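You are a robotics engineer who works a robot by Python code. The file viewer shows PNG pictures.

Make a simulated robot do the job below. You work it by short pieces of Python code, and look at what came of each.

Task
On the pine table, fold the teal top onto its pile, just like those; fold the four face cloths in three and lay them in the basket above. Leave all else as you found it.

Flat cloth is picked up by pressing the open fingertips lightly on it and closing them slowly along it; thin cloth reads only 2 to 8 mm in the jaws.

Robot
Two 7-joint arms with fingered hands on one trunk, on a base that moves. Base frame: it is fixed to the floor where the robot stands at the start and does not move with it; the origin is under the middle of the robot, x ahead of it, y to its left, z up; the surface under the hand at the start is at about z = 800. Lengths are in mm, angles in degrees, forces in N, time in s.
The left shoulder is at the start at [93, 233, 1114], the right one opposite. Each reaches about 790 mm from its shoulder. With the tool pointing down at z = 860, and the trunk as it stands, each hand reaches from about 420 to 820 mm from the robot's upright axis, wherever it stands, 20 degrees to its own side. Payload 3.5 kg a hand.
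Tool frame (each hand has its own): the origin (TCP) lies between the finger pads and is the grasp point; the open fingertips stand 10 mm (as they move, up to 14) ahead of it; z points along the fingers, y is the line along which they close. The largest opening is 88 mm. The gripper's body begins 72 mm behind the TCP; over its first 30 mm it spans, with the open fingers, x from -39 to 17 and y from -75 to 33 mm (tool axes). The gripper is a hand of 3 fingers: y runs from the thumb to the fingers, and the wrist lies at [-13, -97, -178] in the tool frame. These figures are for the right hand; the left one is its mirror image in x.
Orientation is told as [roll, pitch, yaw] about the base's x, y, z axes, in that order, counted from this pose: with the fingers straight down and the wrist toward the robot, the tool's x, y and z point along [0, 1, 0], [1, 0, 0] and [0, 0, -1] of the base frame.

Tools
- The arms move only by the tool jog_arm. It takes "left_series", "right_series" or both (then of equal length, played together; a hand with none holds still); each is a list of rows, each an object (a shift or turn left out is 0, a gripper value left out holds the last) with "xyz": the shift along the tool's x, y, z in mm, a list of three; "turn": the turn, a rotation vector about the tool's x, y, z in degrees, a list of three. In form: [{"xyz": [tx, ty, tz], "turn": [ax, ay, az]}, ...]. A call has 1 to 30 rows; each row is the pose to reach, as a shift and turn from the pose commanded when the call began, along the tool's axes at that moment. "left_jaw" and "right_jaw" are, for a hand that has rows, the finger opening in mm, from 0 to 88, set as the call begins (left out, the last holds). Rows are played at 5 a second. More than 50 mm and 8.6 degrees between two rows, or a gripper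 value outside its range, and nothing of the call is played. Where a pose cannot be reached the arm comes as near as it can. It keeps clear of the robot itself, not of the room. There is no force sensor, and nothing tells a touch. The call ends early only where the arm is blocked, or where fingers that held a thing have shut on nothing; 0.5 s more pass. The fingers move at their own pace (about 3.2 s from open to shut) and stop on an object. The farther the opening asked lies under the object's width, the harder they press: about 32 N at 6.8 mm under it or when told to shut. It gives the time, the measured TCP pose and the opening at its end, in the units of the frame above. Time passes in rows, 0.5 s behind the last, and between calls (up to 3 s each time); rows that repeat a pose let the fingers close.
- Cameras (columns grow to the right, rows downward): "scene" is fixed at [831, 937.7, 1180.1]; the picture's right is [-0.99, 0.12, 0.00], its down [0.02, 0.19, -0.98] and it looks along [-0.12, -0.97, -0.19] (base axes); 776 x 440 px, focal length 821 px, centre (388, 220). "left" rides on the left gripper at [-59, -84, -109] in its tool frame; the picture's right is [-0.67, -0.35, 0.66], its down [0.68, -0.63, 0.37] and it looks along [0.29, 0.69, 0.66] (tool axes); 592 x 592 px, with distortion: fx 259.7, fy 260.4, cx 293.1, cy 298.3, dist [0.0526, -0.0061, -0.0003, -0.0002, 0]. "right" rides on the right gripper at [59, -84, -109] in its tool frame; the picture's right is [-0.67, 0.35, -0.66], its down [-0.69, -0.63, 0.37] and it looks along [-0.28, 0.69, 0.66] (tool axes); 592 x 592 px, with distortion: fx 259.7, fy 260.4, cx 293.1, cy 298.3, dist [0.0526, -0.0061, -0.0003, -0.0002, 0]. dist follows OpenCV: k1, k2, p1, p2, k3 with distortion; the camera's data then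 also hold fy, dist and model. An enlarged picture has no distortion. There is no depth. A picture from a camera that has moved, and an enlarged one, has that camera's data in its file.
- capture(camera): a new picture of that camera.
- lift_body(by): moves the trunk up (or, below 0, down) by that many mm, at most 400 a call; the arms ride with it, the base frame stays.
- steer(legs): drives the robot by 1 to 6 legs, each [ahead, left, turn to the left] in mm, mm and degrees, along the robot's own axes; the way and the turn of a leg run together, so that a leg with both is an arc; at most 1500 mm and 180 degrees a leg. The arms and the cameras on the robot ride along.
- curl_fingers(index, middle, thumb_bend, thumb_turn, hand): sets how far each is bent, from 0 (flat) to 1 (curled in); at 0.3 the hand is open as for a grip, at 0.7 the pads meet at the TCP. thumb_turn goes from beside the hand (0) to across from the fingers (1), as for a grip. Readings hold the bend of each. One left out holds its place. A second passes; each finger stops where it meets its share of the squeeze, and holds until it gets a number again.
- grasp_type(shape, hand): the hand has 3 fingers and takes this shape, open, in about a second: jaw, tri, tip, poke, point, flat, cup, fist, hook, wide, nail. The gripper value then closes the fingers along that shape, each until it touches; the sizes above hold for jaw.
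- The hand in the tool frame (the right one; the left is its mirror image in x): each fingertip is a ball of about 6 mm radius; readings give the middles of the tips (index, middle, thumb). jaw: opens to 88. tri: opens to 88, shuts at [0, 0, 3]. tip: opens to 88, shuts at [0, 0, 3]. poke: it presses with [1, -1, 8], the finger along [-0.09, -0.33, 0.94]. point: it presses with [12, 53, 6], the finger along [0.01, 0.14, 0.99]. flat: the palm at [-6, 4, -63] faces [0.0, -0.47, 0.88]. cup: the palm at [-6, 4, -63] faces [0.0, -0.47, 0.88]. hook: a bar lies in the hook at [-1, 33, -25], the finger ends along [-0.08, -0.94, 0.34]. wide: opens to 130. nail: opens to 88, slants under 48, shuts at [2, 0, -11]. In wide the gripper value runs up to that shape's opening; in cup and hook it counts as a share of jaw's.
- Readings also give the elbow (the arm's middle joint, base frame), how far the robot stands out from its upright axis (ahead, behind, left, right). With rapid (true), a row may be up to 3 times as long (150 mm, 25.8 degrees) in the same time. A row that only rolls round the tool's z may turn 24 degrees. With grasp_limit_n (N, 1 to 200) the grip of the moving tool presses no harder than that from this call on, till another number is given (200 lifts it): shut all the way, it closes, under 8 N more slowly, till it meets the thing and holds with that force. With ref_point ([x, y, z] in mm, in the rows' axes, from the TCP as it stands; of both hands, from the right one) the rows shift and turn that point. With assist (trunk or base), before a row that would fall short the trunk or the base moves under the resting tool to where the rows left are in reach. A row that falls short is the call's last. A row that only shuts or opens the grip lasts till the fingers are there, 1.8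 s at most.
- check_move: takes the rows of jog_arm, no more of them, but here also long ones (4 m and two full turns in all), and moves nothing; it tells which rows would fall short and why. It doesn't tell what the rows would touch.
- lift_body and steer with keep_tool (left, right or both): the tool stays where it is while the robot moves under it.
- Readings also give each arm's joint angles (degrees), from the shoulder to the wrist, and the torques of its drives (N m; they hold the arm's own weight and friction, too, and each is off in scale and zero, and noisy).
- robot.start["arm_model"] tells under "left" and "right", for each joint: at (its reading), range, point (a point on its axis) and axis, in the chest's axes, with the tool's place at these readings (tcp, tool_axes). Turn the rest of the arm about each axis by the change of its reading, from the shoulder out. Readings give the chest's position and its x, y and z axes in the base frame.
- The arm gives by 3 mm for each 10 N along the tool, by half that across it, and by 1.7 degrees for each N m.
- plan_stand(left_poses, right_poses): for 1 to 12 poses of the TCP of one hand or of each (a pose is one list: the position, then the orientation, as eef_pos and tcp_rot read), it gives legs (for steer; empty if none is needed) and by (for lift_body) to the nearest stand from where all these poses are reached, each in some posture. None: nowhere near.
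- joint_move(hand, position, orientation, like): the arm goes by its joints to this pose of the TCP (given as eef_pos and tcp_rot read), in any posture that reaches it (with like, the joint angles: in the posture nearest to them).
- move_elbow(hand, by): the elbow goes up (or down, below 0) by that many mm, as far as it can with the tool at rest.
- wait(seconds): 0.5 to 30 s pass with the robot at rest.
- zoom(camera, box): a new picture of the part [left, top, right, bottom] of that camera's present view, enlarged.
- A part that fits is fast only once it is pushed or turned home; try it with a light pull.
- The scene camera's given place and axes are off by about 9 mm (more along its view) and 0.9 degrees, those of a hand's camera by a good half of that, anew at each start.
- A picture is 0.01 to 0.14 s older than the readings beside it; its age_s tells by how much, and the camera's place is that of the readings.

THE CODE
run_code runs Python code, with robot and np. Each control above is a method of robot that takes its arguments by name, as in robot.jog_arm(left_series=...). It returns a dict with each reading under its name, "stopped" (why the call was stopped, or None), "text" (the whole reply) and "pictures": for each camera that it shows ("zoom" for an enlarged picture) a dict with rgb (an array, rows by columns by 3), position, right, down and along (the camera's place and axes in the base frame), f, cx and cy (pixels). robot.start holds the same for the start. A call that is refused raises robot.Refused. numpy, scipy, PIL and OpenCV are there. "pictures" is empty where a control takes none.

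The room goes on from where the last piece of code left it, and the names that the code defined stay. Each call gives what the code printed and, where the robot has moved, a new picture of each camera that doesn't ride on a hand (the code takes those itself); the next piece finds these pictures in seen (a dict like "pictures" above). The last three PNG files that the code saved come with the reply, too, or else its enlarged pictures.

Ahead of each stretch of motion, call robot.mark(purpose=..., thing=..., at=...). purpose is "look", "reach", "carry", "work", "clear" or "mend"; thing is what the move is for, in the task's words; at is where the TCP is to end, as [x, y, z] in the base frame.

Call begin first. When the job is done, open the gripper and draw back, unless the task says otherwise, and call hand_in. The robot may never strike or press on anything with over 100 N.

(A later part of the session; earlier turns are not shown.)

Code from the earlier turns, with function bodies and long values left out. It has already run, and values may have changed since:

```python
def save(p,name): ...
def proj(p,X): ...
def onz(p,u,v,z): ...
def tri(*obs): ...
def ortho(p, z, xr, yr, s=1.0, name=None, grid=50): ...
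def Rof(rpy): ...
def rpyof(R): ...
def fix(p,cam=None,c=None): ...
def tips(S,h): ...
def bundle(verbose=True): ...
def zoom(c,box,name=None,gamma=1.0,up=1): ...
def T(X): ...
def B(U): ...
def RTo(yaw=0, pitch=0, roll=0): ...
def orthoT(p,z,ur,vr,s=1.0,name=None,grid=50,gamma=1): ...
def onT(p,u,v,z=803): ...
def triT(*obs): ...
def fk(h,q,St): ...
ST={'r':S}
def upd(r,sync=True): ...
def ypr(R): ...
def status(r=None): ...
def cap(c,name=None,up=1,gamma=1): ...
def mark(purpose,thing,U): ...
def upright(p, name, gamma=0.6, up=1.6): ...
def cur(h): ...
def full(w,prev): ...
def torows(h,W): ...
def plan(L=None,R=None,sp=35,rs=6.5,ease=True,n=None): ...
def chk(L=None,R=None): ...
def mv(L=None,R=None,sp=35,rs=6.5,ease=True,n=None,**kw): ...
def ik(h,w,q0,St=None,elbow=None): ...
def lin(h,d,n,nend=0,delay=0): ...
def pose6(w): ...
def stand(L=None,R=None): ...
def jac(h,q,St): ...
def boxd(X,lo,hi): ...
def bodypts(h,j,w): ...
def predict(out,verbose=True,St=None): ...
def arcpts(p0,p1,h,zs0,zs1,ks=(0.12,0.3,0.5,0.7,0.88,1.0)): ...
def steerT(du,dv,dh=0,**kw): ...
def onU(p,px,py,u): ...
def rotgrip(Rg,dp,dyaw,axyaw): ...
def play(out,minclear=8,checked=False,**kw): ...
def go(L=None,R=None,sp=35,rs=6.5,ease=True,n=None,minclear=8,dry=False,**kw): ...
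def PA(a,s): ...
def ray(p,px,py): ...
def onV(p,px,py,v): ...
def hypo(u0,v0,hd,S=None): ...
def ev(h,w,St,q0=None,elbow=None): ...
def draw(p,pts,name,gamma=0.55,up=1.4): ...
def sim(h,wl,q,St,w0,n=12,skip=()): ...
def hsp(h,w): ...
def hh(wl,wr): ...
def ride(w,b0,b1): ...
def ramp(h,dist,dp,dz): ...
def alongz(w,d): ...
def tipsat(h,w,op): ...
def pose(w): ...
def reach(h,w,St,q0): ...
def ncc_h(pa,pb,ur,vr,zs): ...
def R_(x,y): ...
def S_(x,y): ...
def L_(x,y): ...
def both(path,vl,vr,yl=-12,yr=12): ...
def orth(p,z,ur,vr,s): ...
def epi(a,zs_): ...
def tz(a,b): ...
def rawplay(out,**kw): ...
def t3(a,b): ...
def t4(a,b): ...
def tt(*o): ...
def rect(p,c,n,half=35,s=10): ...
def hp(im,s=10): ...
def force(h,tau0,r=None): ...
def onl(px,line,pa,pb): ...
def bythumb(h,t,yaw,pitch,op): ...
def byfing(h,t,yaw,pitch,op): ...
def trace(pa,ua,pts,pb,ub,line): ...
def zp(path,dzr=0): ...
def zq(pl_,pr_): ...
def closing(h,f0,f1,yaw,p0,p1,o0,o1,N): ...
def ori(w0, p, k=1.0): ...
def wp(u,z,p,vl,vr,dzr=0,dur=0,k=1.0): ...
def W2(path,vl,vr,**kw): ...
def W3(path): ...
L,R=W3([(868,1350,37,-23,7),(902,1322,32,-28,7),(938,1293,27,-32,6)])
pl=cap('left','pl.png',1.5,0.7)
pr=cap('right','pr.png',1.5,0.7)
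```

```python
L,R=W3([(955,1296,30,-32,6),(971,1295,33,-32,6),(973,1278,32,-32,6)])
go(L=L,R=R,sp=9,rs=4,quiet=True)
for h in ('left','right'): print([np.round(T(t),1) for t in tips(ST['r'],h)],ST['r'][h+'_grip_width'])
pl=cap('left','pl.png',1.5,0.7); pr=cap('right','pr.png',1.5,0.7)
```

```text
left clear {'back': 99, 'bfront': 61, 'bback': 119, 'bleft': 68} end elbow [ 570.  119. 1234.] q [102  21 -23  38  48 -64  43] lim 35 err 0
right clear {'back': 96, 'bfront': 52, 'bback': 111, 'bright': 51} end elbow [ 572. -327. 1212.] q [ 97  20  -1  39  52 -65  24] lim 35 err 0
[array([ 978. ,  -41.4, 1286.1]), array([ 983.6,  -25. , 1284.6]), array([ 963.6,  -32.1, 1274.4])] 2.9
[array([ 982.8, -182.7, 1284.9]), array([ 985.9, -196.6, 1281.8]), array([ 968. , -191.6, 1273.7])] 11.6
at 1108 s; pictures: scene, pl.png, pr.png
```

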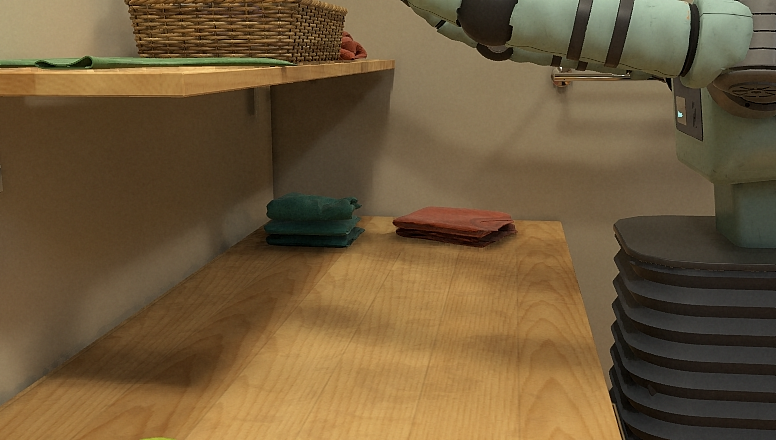

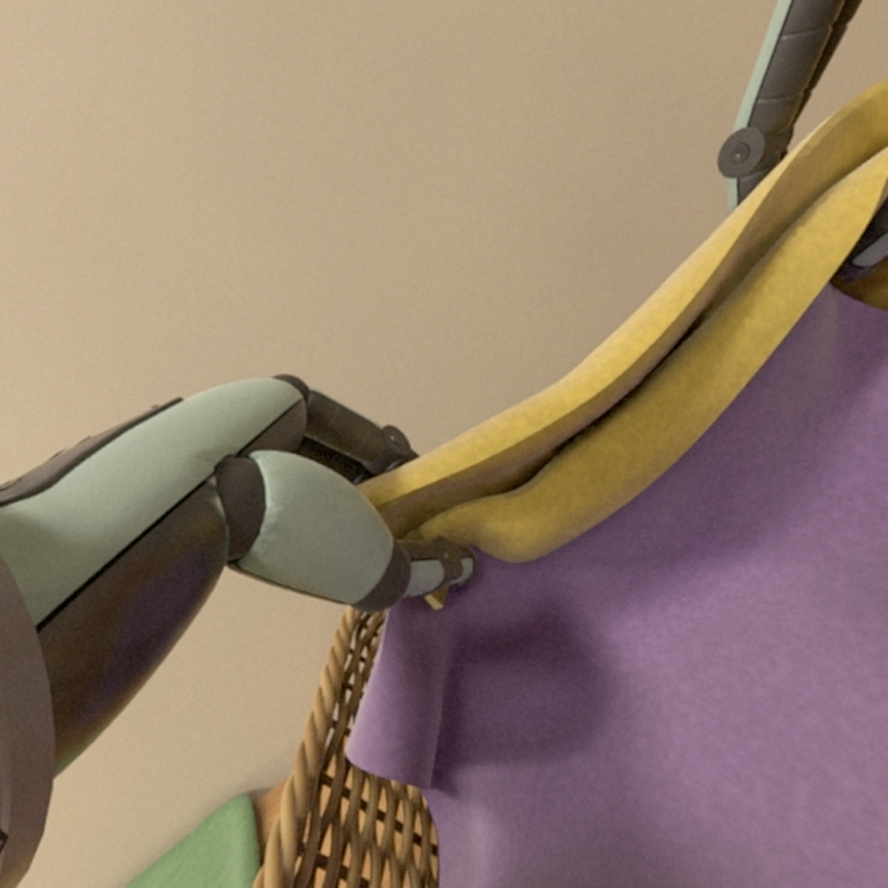

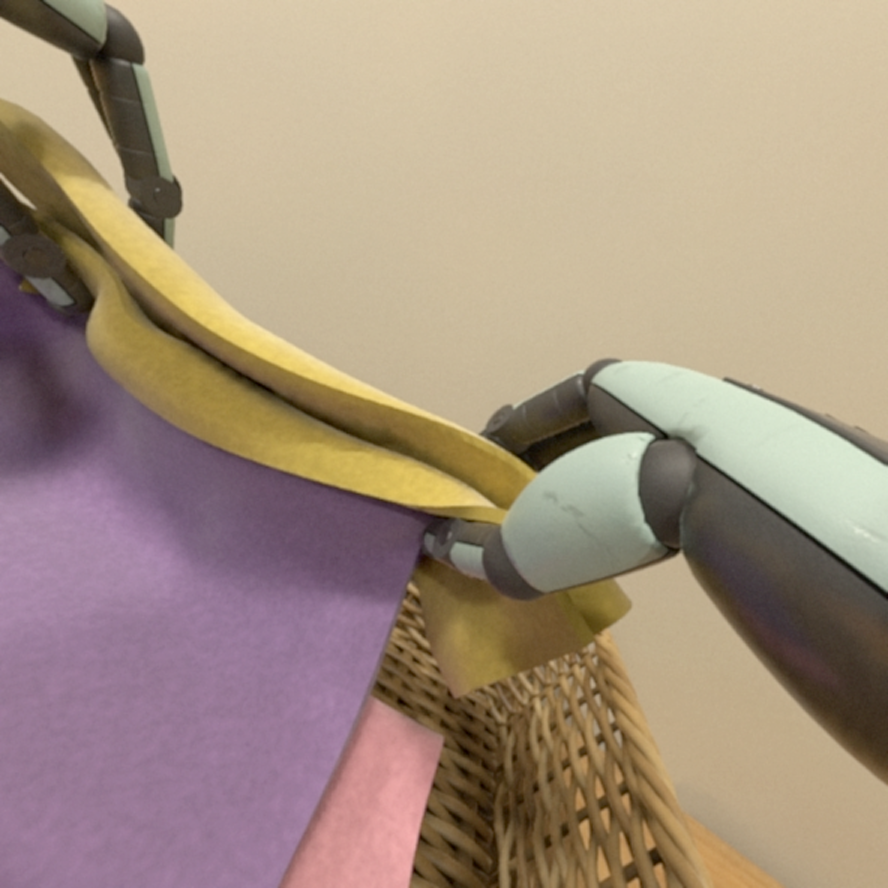

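```python
print([onT(pr,x/1.5,y/1.5,1206) for x,y in [(1,887),(140,887),(278,887)]],onT(pl,887/1.5,887/1.5,1204))
L,R=W3([(971,1264,31,-32,7),(958,1260,31,-32,8),(944,1257,32,-32,8)])
go(L=L,R=R,sp=8,rs=4,quiet=True)
for h in ('left','right'): print([np.round(T(t),1) for t in tips(ST['r'],h)],ST['r'][h+'_grip_width'])
pl=cap('left','pl.png',1.5,0.7); pr=cap('right','pr.png',1.5,0.7)
```

```text
[array([ 884., -157., 1206.]), array([ 894.3, -177.5, 1206. ]), array([ 907.6, -203.4, 1206. ])] [ 889.7  -71.2 1204. ]
left clear {'back': 99, 'bfront': 42, 'bback': 111, 'bleft': 50} end elbow [ 574.  148. 1189.] q [ 93  24 -22  58  48 -75  52] lim 37 err 0
right clear {'shelf': 109, 'back': 95, 'bfront': 28, 'bback': 102, 'bright': 31} end elbow [ 573. -342. 1156.] q [ 87  20  -1  58  52 -75  34] lim 37 err 0
[array([ 949.2,  -41.2, 1267.6]), array([ 954.8,  -24.8, 1266.1]), array([ 934.8,  -31.9, 1255.9])] 2.9
[array([ 953.2, -183.1, 1263.4]), array([ 956.3, -197. , 1260.3]), array([ 938.3, -191.9, 1252.4])] 11.6
at 1110 s; pictures: scene, pl.png, pr.png
```

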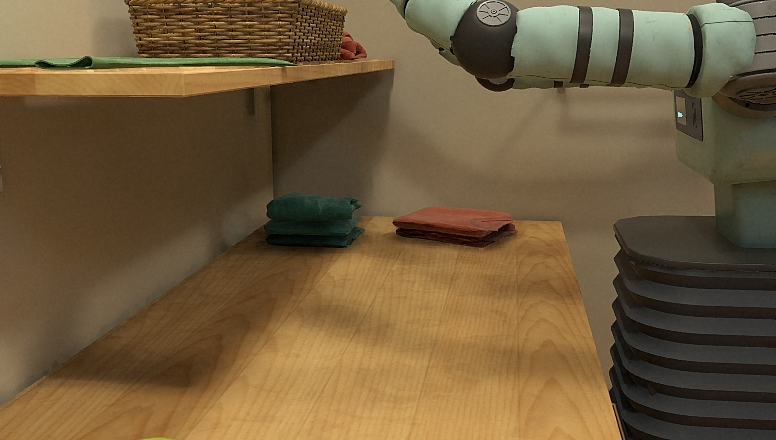

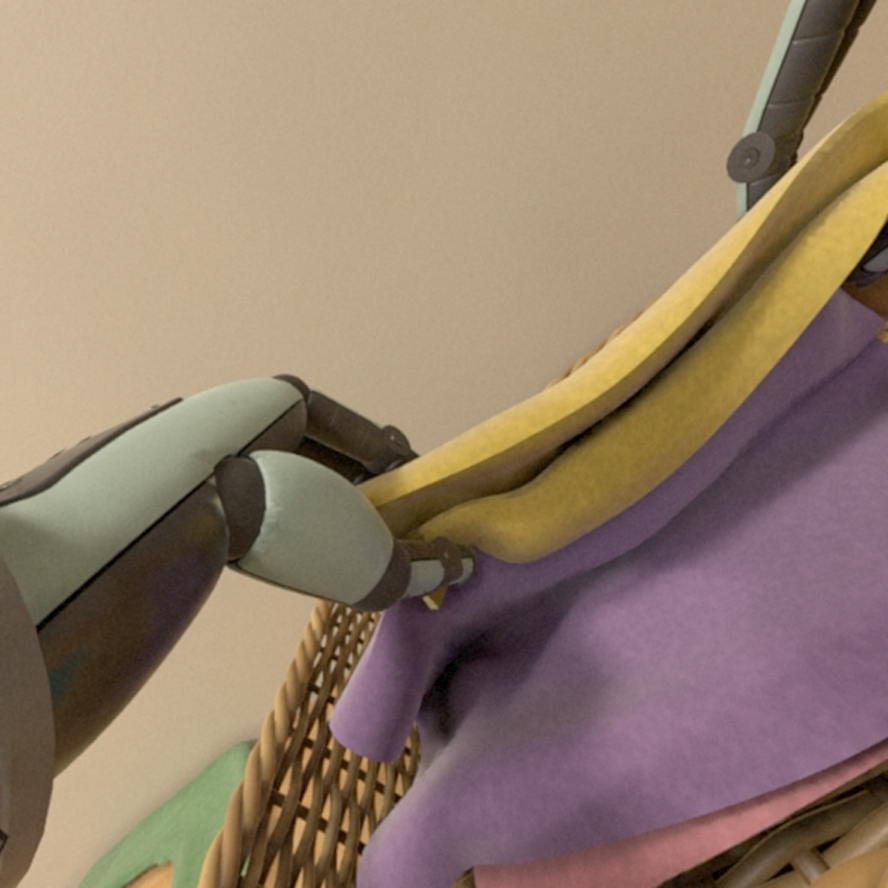

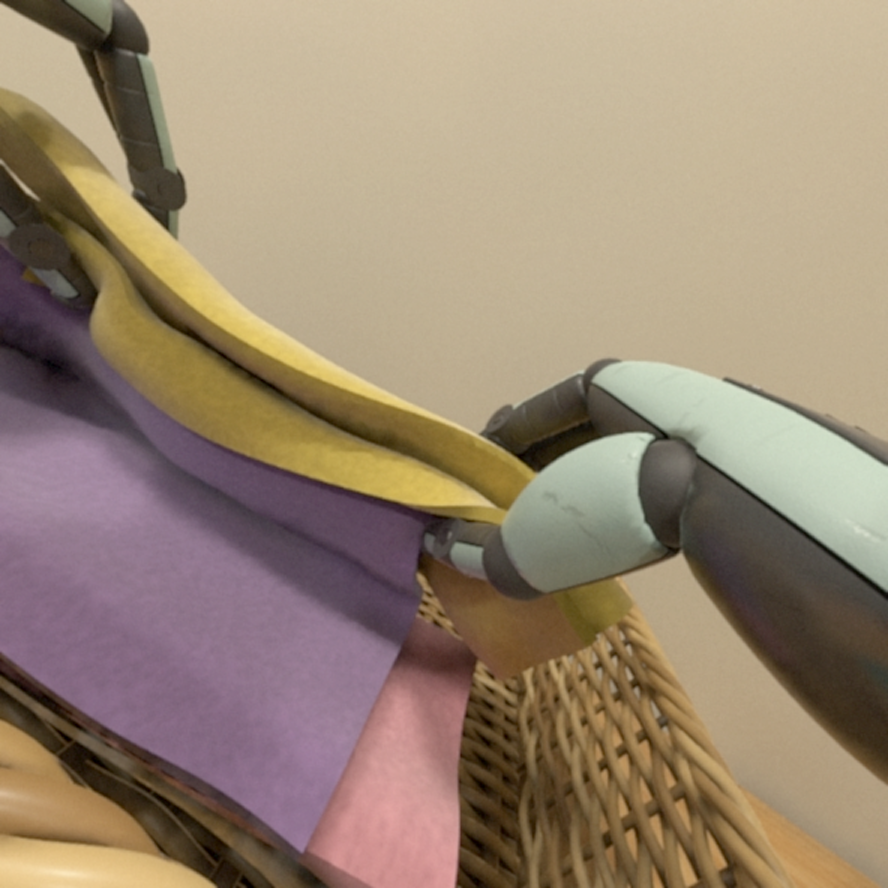

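```python
print('hem R',[onT(pr,x/1.5,y/1.5,1206) for x,y in [(303,852),(200,780),(100,722),(2,653)]])
print('hem L',[onT(pl,x/1.5,y/1.5,1204) for x,y in [(885,738),(780,788),(680,820),(580,850),(475,866)]])
print('right hem',[onV(pr,x/1.5,y/1.5,-204) for x,y in [(303,852),(360,740),(405,645),(417,605),(418,570)]],[onT(pr,x/1.5,y/1.5,1208) for x,y in [(360,740),(405,645),(417,605)]])
print('crease right',tt((pr,417,603),(pl,884,322)),tt((pr,417,603),(pl,880,340)))
print('left end',[onT(pl,x/1.5,y/1.5,1210) for x,y in [(360,870),(385,820),(415,770),(418,725),(435,715)]])
print('flute',[onV(pl,332/1.5,722/1.5,v) for v in (10,20,30)],[onV(pl,395/1.5,762/1.5,v) for v in (10,20,30)])
z1=zoom('left',[190,380,400,590],'z1.png',0.6,1.4)
z2=zoom('right',[230,330,440,540],'z2.png',0.6,1.4)
```

```text
hem R [array([ 872.3, -202.5, 1206. ]), array([ 870.7, -175.6, 1206. ]), array([ 868. , -151.2, 1206. ]), array([ 867.3, -125.1, 1206. ])]
hem L [array([ 867.7,  -89.9, 1204. ]), array([ 869.3,  -67.8, 1204. ]), array([ 873.5,  -46. , 1204. ]), array([ 879. ,  -20.7, 1204. ]), array([ 889.3,   10.6, 1204. ])]
right hem [array([ 878.5, -204. , 1196.1]), array([ 900.3, -204. , 1205.3]), array([ 936.2, -204. , 1210.3]), array([ 983.9, -204. , 1195.2]), array([1185.5, -204. , 1096.4])] [array([ 897.9, -203.5, 1208. ]), array([ 939.1, -204.4, 1208. ]), array([ 964.6, -202. , 1208. ])]
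crease right (array([ 945.8, -199.7, 1222.7]), array([1.3, 1.3])) (array([ 951.5, -200.2, 1216.4]), array([0.8, 0.8]))
left end [array([ 903. ,   50.2, 1210. ]), array([ 911.7,   40.8, 1210. ]), array([ 920.4,   27.7, 1210. ]), array([ 936.7,   26.3, 1210. ]), array([ 935.4,   17.5, 1210. ])]
flute [array([ 891.4,   10. , 1263.9]), array([ 902.7,   20. , 1256.5]), array([ 914.1,   30. , 1249.1])] [array([ 895.7,   10. , 1239.4]), array([ 907.6,   20. , 1228.8]), array([ 919.5,   30. , 1218.3])]
at 1110 s; pictures: z1.png, z2.png
```

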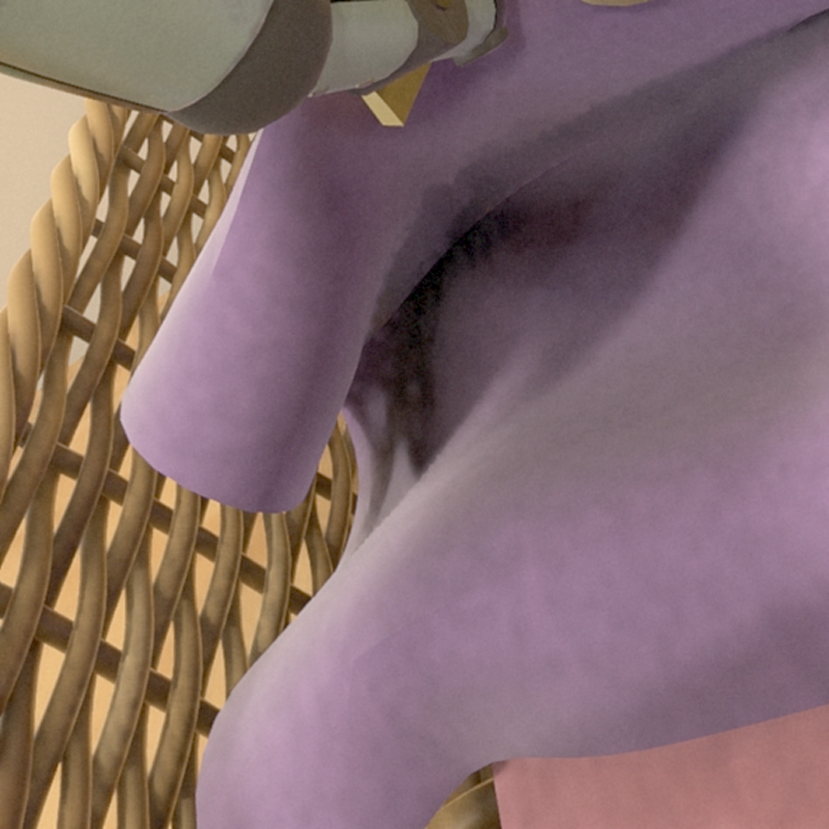

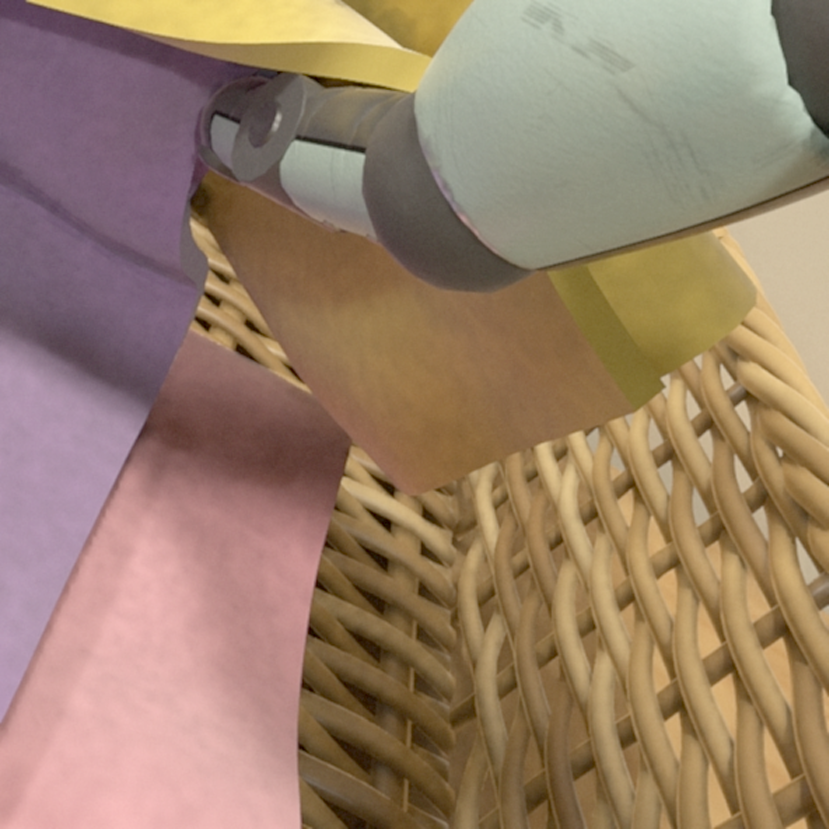

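```python
L,R=W3([(962,1280,32,-32,8),(982,1302,34,-32,8),(988,1284,34,-32,8),(986,1266,33,-32,8),(972,1260,32,-32,8),(950,1254,32,-32,8)])
go(L=L,R=R,sp=[11,10,9,9,9,9],rs=4,quiet=True)
for h in ('left','right'): print([np.round(T(t),1) for t in tips(ST['r'],h)],ST['r'][h+'_grip_width'])
pl=cap('left','pl.png',1.5,0.7); pr=cap('right','pr.png',1.5,0.7)
```

```text
left clear {'back': 86, 'bfront': 39, 'bback': 104, 'bleft': 48} end elbow [ 574.  148. 1194.] q [ 94  24 -24  56  48 -72  52] lim 21 err 0
right clear {'shelf': 106, 'back': 83, 'bfront': 25, 'bback': 94, 'bright': 28} end elbow [ 573. -340. 1159.] q [ 87  20  -1  56  52 -73  32] lim 23 err 0
[array([ 956.8,  -40.5, 1265.3]), array([ 960.7,  -24.6, 1262.7]), array([ 940.7,  -31.7, 1252.5])] 2.9
[array([ 959.3, -182.7, 1261.1]), array([ 962.4, -196.6, 1258. ]), array([ 944.5, -191.5, 1249.9])] 11.6
at 1114 s; pictures: scene, pl.png, pr.png
```

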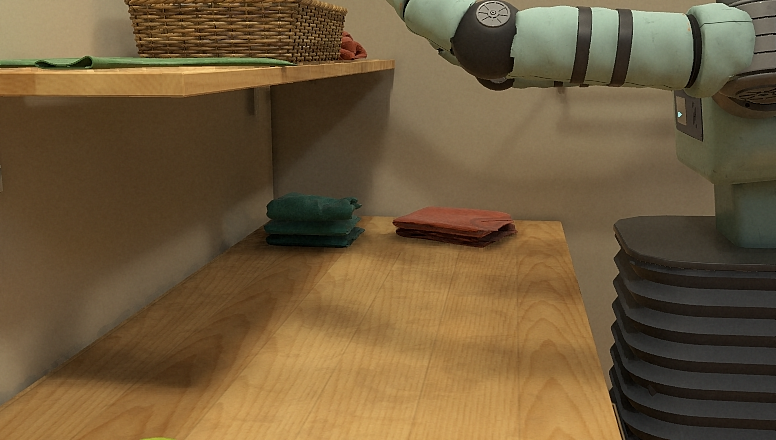

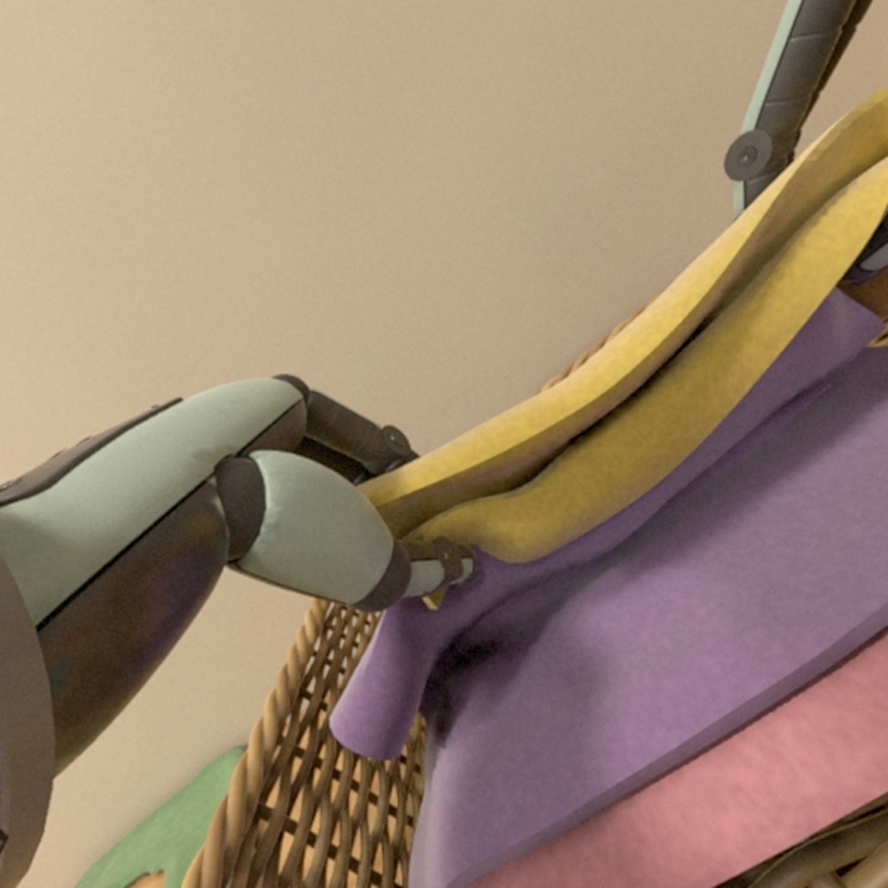

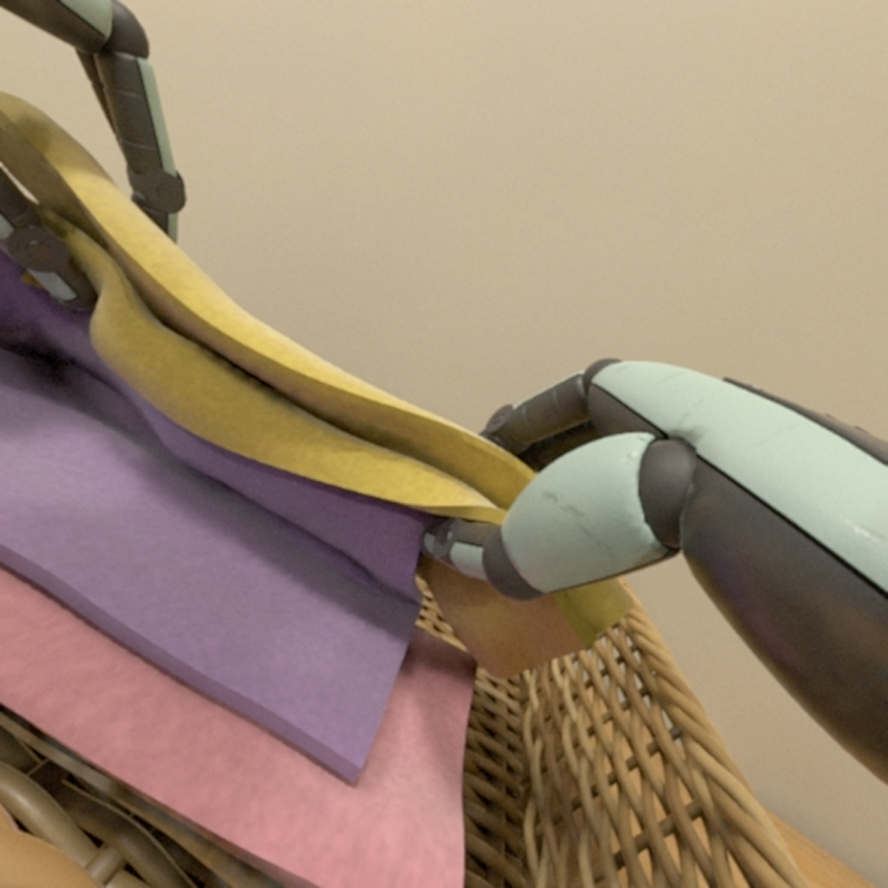

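```python
print('hem R',[onT(pr,x/1.5,y/1.5,1203) for x,y in [(357,784),(240,715),(120,642),(2,566)]])
print('hem L',[onT(pl,x/1.5,y/1.5,1202) for x,y in [(885,632),(780,702),(680,765),(580,820),(475,885)]])
trace(pr,1.5,[(120,642),(60,603),(4,567)],pl,1.5,[(887,631),(780,702),(680,765),(580,820),(475,885)])
print('left hem',[onT(pl,x/1.5,y/1.5,1210) for x,y in [(410,885),(420,810),(425,740)]])
```

```text
hem R [array([ 896.7, -207.5, 1203. ]), array([ 892.3, -172.8, 1203. ]), array([ 889.1, -137.5, 1203. ]), array([ 887.3, -102.2, 1203. ])]
hem L [array([ 887.3, -108.1, 1202. ]), array([ 886.5,  -80.4, 1202. ]), array([ 886.8,  -52.6, 1202. ]), array([ 889. ,  -23.5, 1202. ]), array([ 890.7,   10.7, 1202. ])]
(120, 642) [ 912.2 -121.7 1167.9] 3.6
(60, 603) [ 895.1 -112.5 1191.8] 1.8
(4, 567) [ 883.6 -106.5 1207.7] 0.4
left hem [array([ 894. ,   26.6, 1210. ]), array([ 909.8,   23. , 1210. ]), array([ 930.8,   20.6, 1210. ])]
at 1114 s; pictures: none, as the robot has not moved
```

```python
def W4(path):
    o=[wp(u,z,p,-32,-191,dzr=dz,dur=du) for u,z,p,dz,du in path];return [a for a,b in o],[b for a,b in o]
L,R=W4([(936,1251,33,-5,3),(922,1239,34,-3,6),(911,1231,35,-1,8)])
go(L=L,R=R,sp=7,rs=4,quiet=True,minclear=4)
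for h in ('left','right'): print([np.round(T(t),1) for t in tips(ST['r'],h)],ST['r'][h+'_grip_width'])
pl=cap('left','pl.png',1.5,0.7); pr=cap('right','pr.png',1.5,0.7)
zs=zoom('scene',[200,0,440,110],'zs.png',0.8,1.5)
```

```text
left clear {'shelf': 93, 'bfront': 13, 'bleft': 26} end elbow [ 569.  177. 1137.] q [ 82  26 -23  77  44 -80  61] lim 47 err 0
right clear {'shelf': 86, 'bfront': 0, 'bback': 114, 'bright': 3} end elbow [ 564. -353. 1103.] q [ 77  19  -1  74  50 -77  38] lim 41 err 0
Traceback (most recent call last):
  File "code471", line 4, in <module>
    go(L=L,R=R,sp=7,rs=4,quiet=True,minclear=4)
    ~~^^^^^^^^^^^^^^^^^^^^^^^^^^^^^^^^^^^^^^^^^
  File "code78", line 18, in go
    if w<minclear: raise RuntimeError('too close, not moved')
                   ^^^^^^^^^^^^^^^^^^^^^^^^^^^^^^^^^^^^^^^^^^
RuntimeError: too close, not moved
at 1114 s; pictures: scene
```

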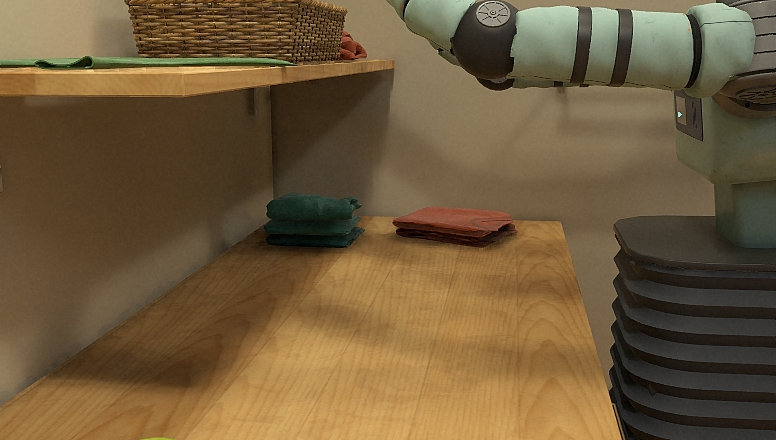

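```python
L,R=W4([(936,1251,31,-5,3),(922,1239,30,-2,6),(911,1232,29,0,8)])
go(L=L,R=R,sp=7,rs=4,quiet=True,minclear=6)
for h in ('left','right'): print([np.round(T(t),1) for t in tips(ST['r'],h)],ST['r'][h+'_grip_width'])
pl=cap('left','pl.png',1.5,0.7); pr=cap('right','pr.png',1.5,0.7)
zs=zoom('scene',[200,0,440,110],'zs.png',0.8,1.5)
```

```text
left clear {'shelf': 105, 'bfront': 20, 'bleft': 31} end elbow [ 572.  167. 1154.] q [ 86  26 -22  72  50 -85  60] lim 47 err 0
right clear {'shelf': 99, 'bfront': 9, 'bback': 114, 'bright': 13} end elbow [ 568. -347. 1124.] q [ 81  19   0  69  53 -83  40] lim 41 err 0
[array([ 916.7,  -40.6, 1234.4]), array([ 921.8,  -25. , 1232.7]), array([ 901. ,  -31.8, 1223.2])] 2.9
[array([ 928.1, -183. , 1238.2]), array([ 931. , -196.9, 1234.9]), array([ 912.7, -191.8, 1227.9])] 11.6
at 1116 s; pictures: scene, pl.png, pr.png, zs.png
```

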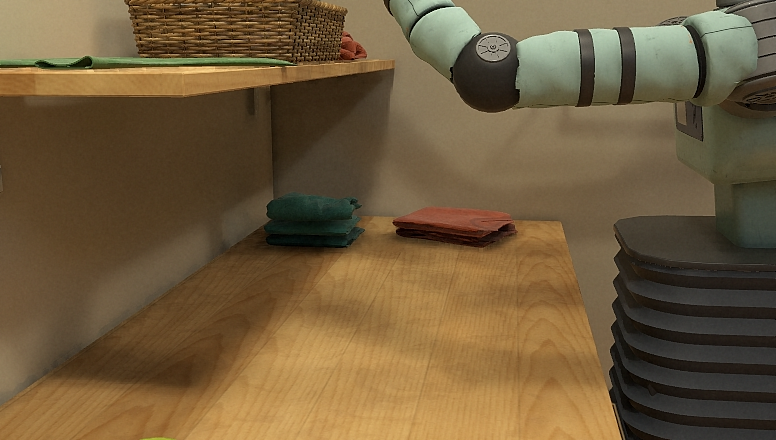

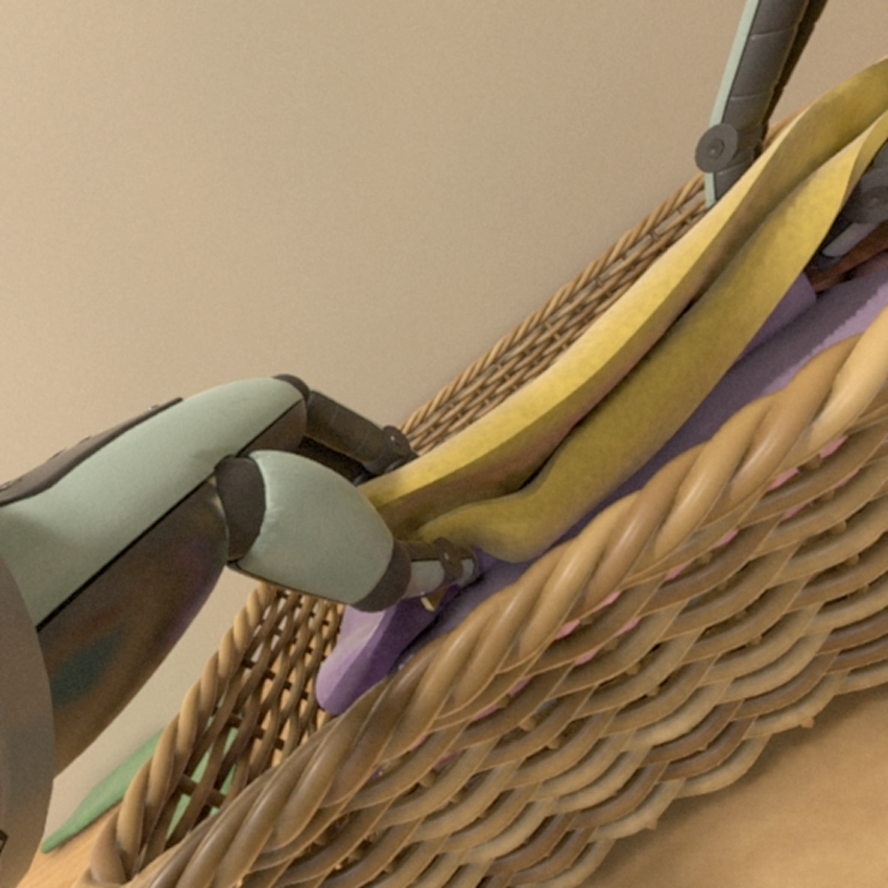

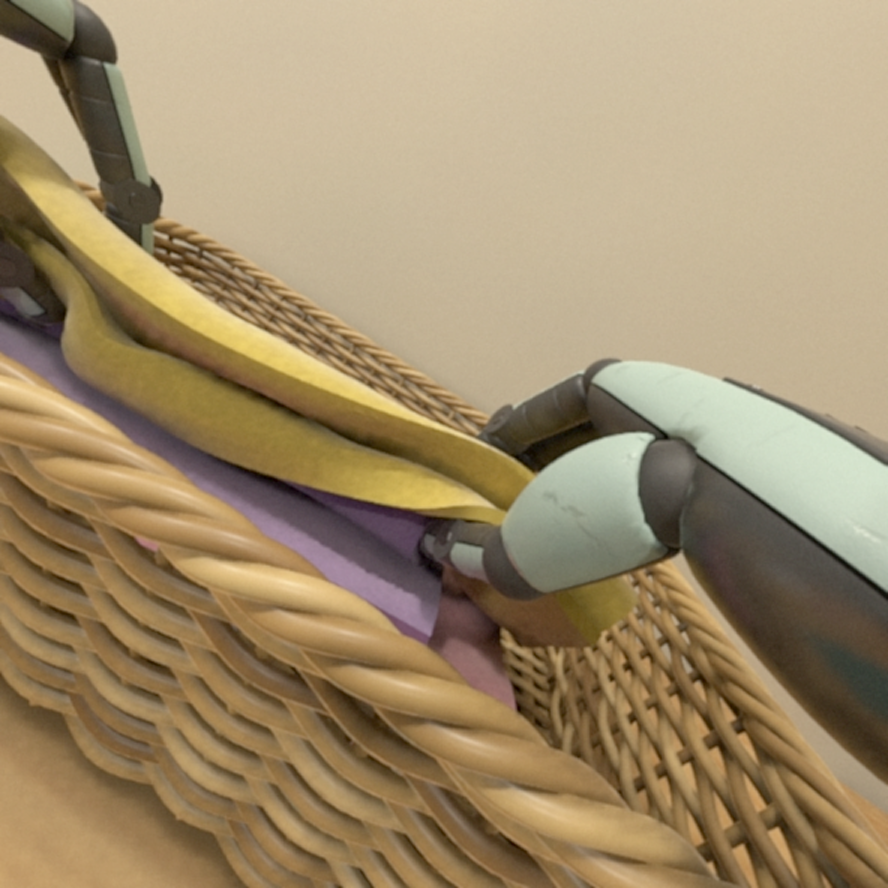

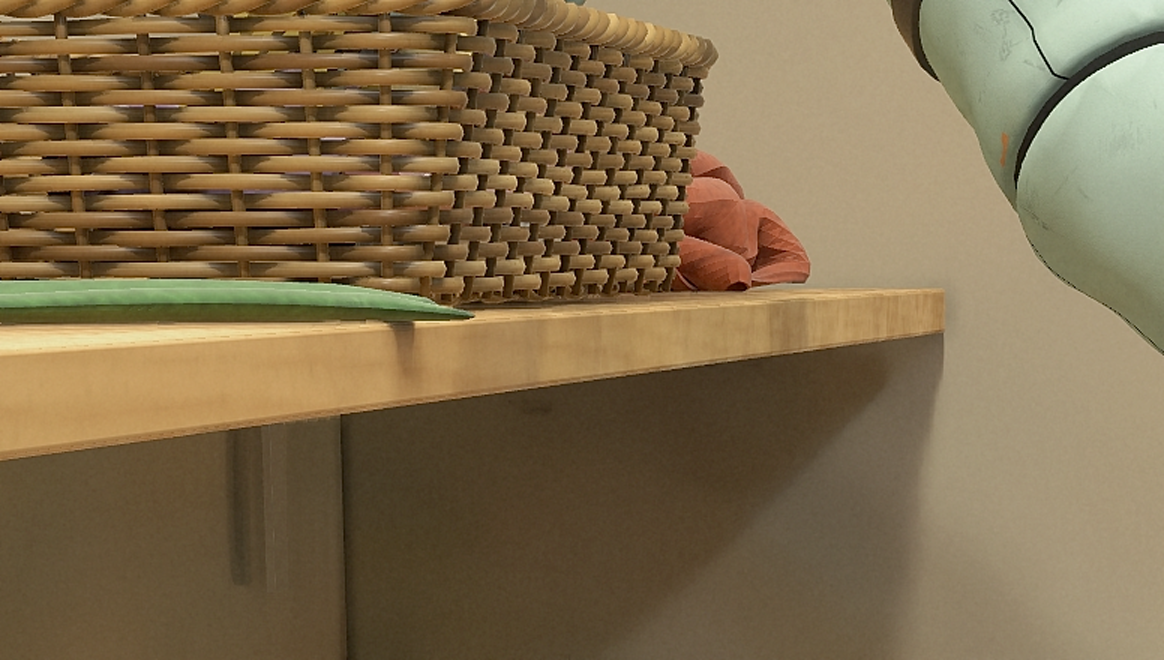

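```python
mark('clear','yellow and purple face cloths in the basket',[860,-111,1310])
play({'left':lin('left',[12,0,7],4,2),'right':lin('right',[9,1,5],3,3)},lj=34,rj=34,quiet=True,minclear=6)
for h in ('left','right'): print([np.round(T(t),1) for t in tips(ST['r'],h)],ST['r'][h+'_grip_width'])
a=cur('left');b=cur('right')
L=[tuple(a+d) for d in ([-16,0,12,0,0,0],[-33,0,30,0,-1,0],[-50,0,52,0,-3,0])]
R=[tuple(b+d) for d in ([-18,-2,9,0,0,0],[-38,-4,24,0,-1,0],[-58,-6,47,0,-3,0])]
go(L=L,R=R,sp=[7,8,10],quiet=True,minclear=5)
for h in ('left','right'): print([np.round(T(t),1) for t in tips(ST['r'],h)],ST['r'][h+'_grip_width'])
pl=cap('left','pl.png',1.5,0.7); pr=cap('right','pr.png',1.5,0.7)
```

```text
[array([ 942.9,  -38.4, 1248.9]), array([ 944.4,  -25.4, 1247.3]), array([ 903.1,  -31.4, 1225.1])] 34.2
[array([ 946.8, -181.2, 1247.2]), array([ 950.8, -194.7, 1243.8]), array([ 907.4, -191.7, 1223.1])] 34.5
left clear {'shelf': 114, 'bfront': 26, 'bleft': 37} end elbow [ 574.  160. 1189.] q [  92   26  -18   74   59 -100   66] lim 47 err 0
right clear {'shelf': 105, 'bfront': 15, 'bright': 19} end elbow [ 571. -349. 1147.] q [  85   20    2   76   61 -102   52] lim 42 err 0
[array([ 893.5,  -38.6, 1300.3]), array([ 894.9,  -25.6, 1298.7]), array([ 852.5,  -31.6, 1278.6])] 33.9
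[array([ 889.1, -187.7, 1293.1]), array([ 892.9, -201.3, 1289.6]), array([ 848.4, -198.2, 1271.1])] 34.5
at 1120 s; pictures: scene, pl.png, pr.png
```

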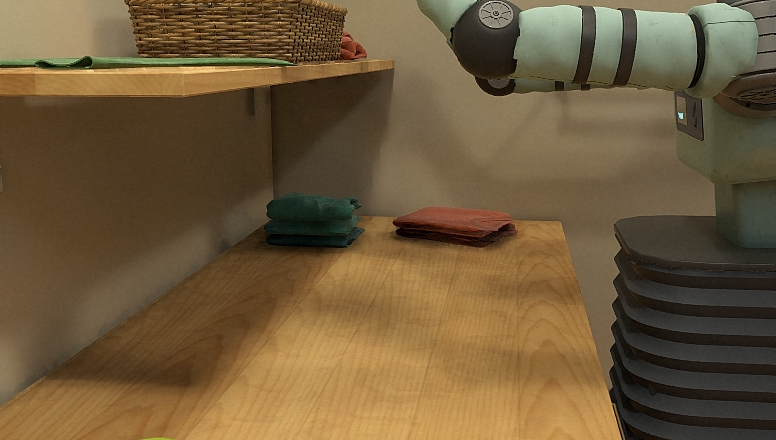

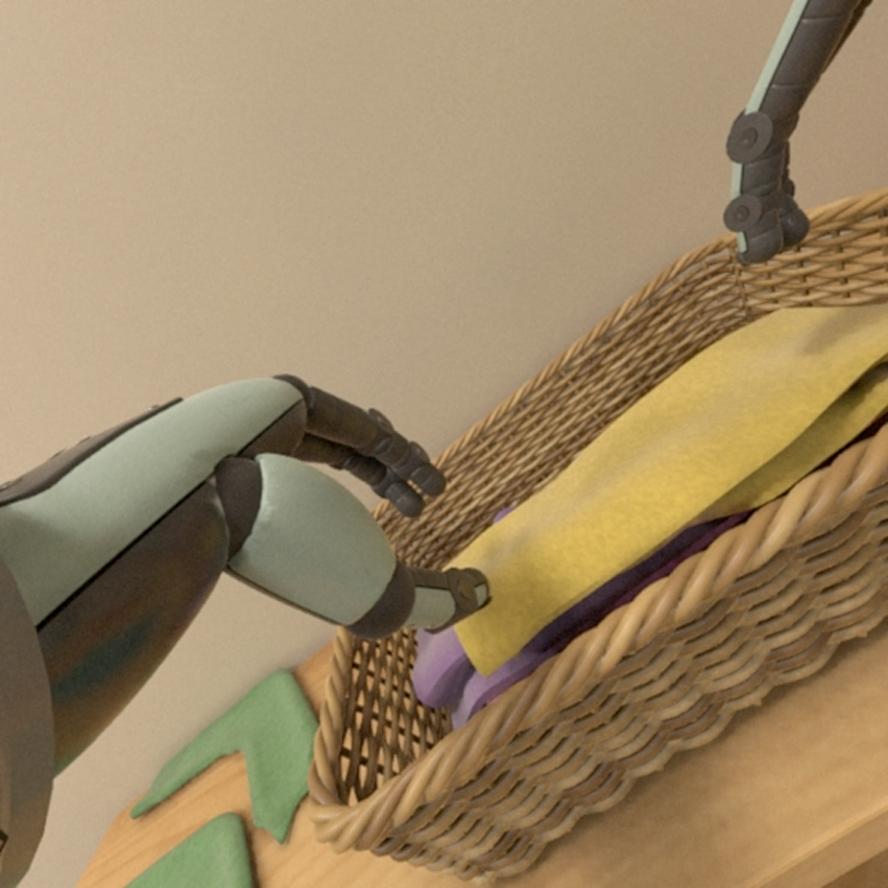

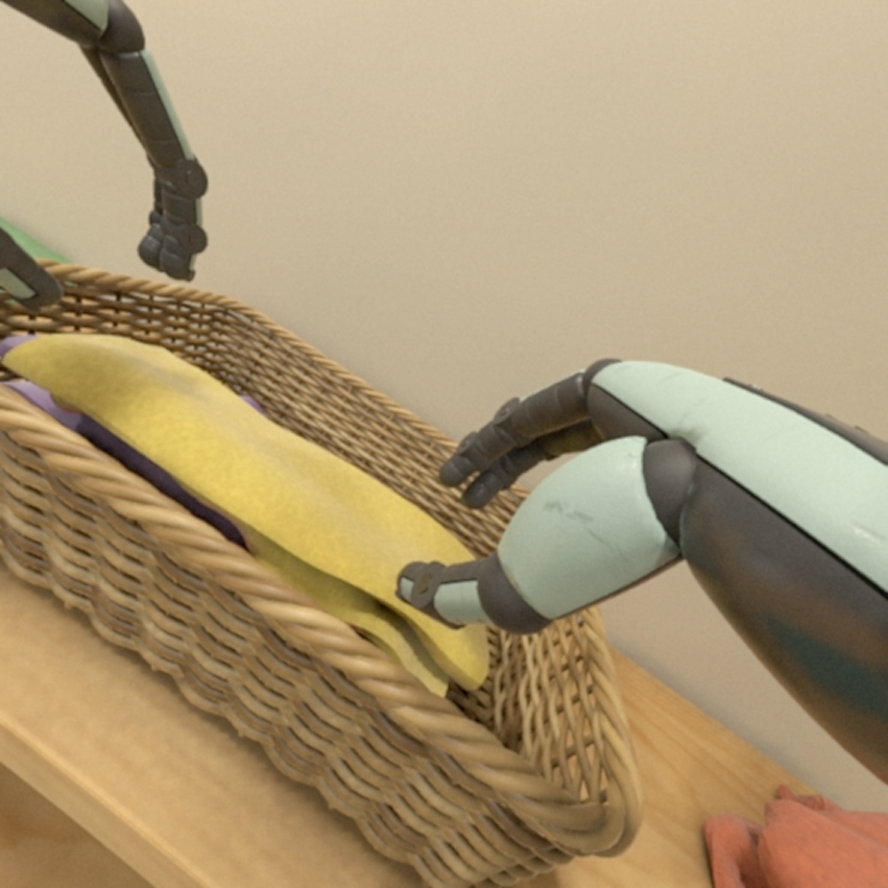

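```python
pl0,pr0=pl,pr
print('yellow near-left',tt((pl,485,677),(pr,2,360)))
mark('look','face cloths in the basket',[905,-111,1350])
go(L=[(880,-30,1325,-8,20,-4),(905,-25,1352,-10,12,0)],R=[(878,-198,1322,10,20,8),(905,-200,1352,10,12,0)],sp=16,rs=4,quiet=True)
pl=cap('left','pl.png',1.5,0.8); pr=cap('right','pr.png',1.5,0.8)
```

```text
yellow near-left (array([ 862.2,   -6. , 1233.4]), array([0.2, 0.2]))
left clear {'bfront': 92, 'bleft': 105} end elbow [ 527.   79. 1340.] q [151   9 -25 -47  57 -57   3] lim -48 err 20
right clear {'bfront': 83, 'bright': 91} end elbow [ 499. -269. 1378.] q [ 118   22   -8   25   55 -100   37] lim 17 err 22
left hand would fall short: row 6, 7 (row 6: the arm is stretched; short by 5.0 mm and 1.0 degrees; the last pose is in reach with the trunk moved by 100.0 mm; with assist the robot looks for a place from which the rows are in reach)
right hand would fall short: row 7 (row 7: the arm is stretched; short by 10.0 mm and 2.0 degrees; the last pose is in reach with the trunk moved by 100.0 mm; with assist the robot looks for a place from which the rows are in reach)
Traceback (most recent call last):
  File "code474", line 4, in <module>
    go(L=[(880,-30,1325,-8,20,-4),(905,-25,1352,-10,12,0)],R=[(878,-198,1322,10,20,8),(905,-200,1352,10,12,0)],sp=16,rs=4,quiet=True)
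    ~~^^^^^^^^^^^^^^^^^^^^^^^^^^^^^^^^^^^^^^^^^^^^^^^^^^^^^^^^^^^^^^^^^^^^^^^^^^^^^^^^^^^^^^^^^^^^^^^^^^^^^^^^^^^^^^^^^^^^^^^^^^^^^^^
  File "code78", line 16, in go
    if not dry: raise RuntimeError('not in reach')
                ^^^^^^^^^^^^^^^^^^^^^^^^^^^^^^^^^^
RuntimeError: not in reach
at 1120 s; pictures: scene
```

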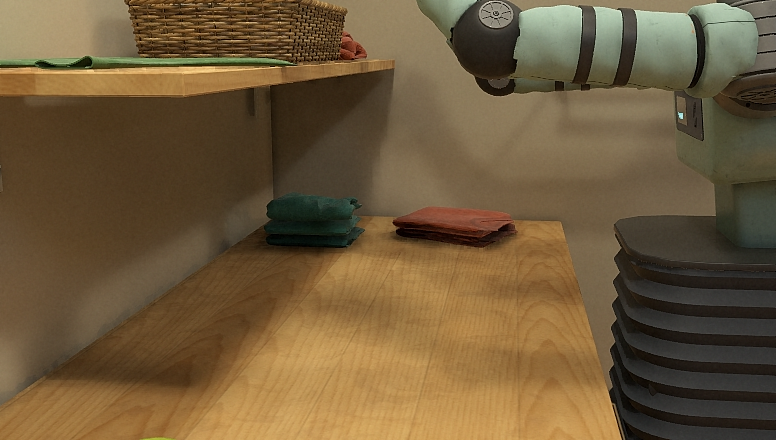

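```python
go(L=[(885,-27,1322,-8,23,-4),(912,-20,1343,-12,21,0)],R=[(882,-198,1320,10,23,8),(912,-202,1343,12,21,0)],sp=16,rs=4,quiet=True)
pl=cap('left','pl.png',1.5,0.8); pr=cap('right','pr.png',1.5,0.8)
```

```text
left clear {'bfront': 93, 'bleft': 105} end elbow [ 549.  107. 1302.] q [114  22 -21  31  63 -88  37] lim 28 err 0
right clear {'bfront': 85, 'bright': 92} end elbow [ 555. -309. 1287.] q [111  22  -7  35  54 -93  34] lim 32 err 0
at 1122 s; pictures: scene, pl.png, pr.png
```

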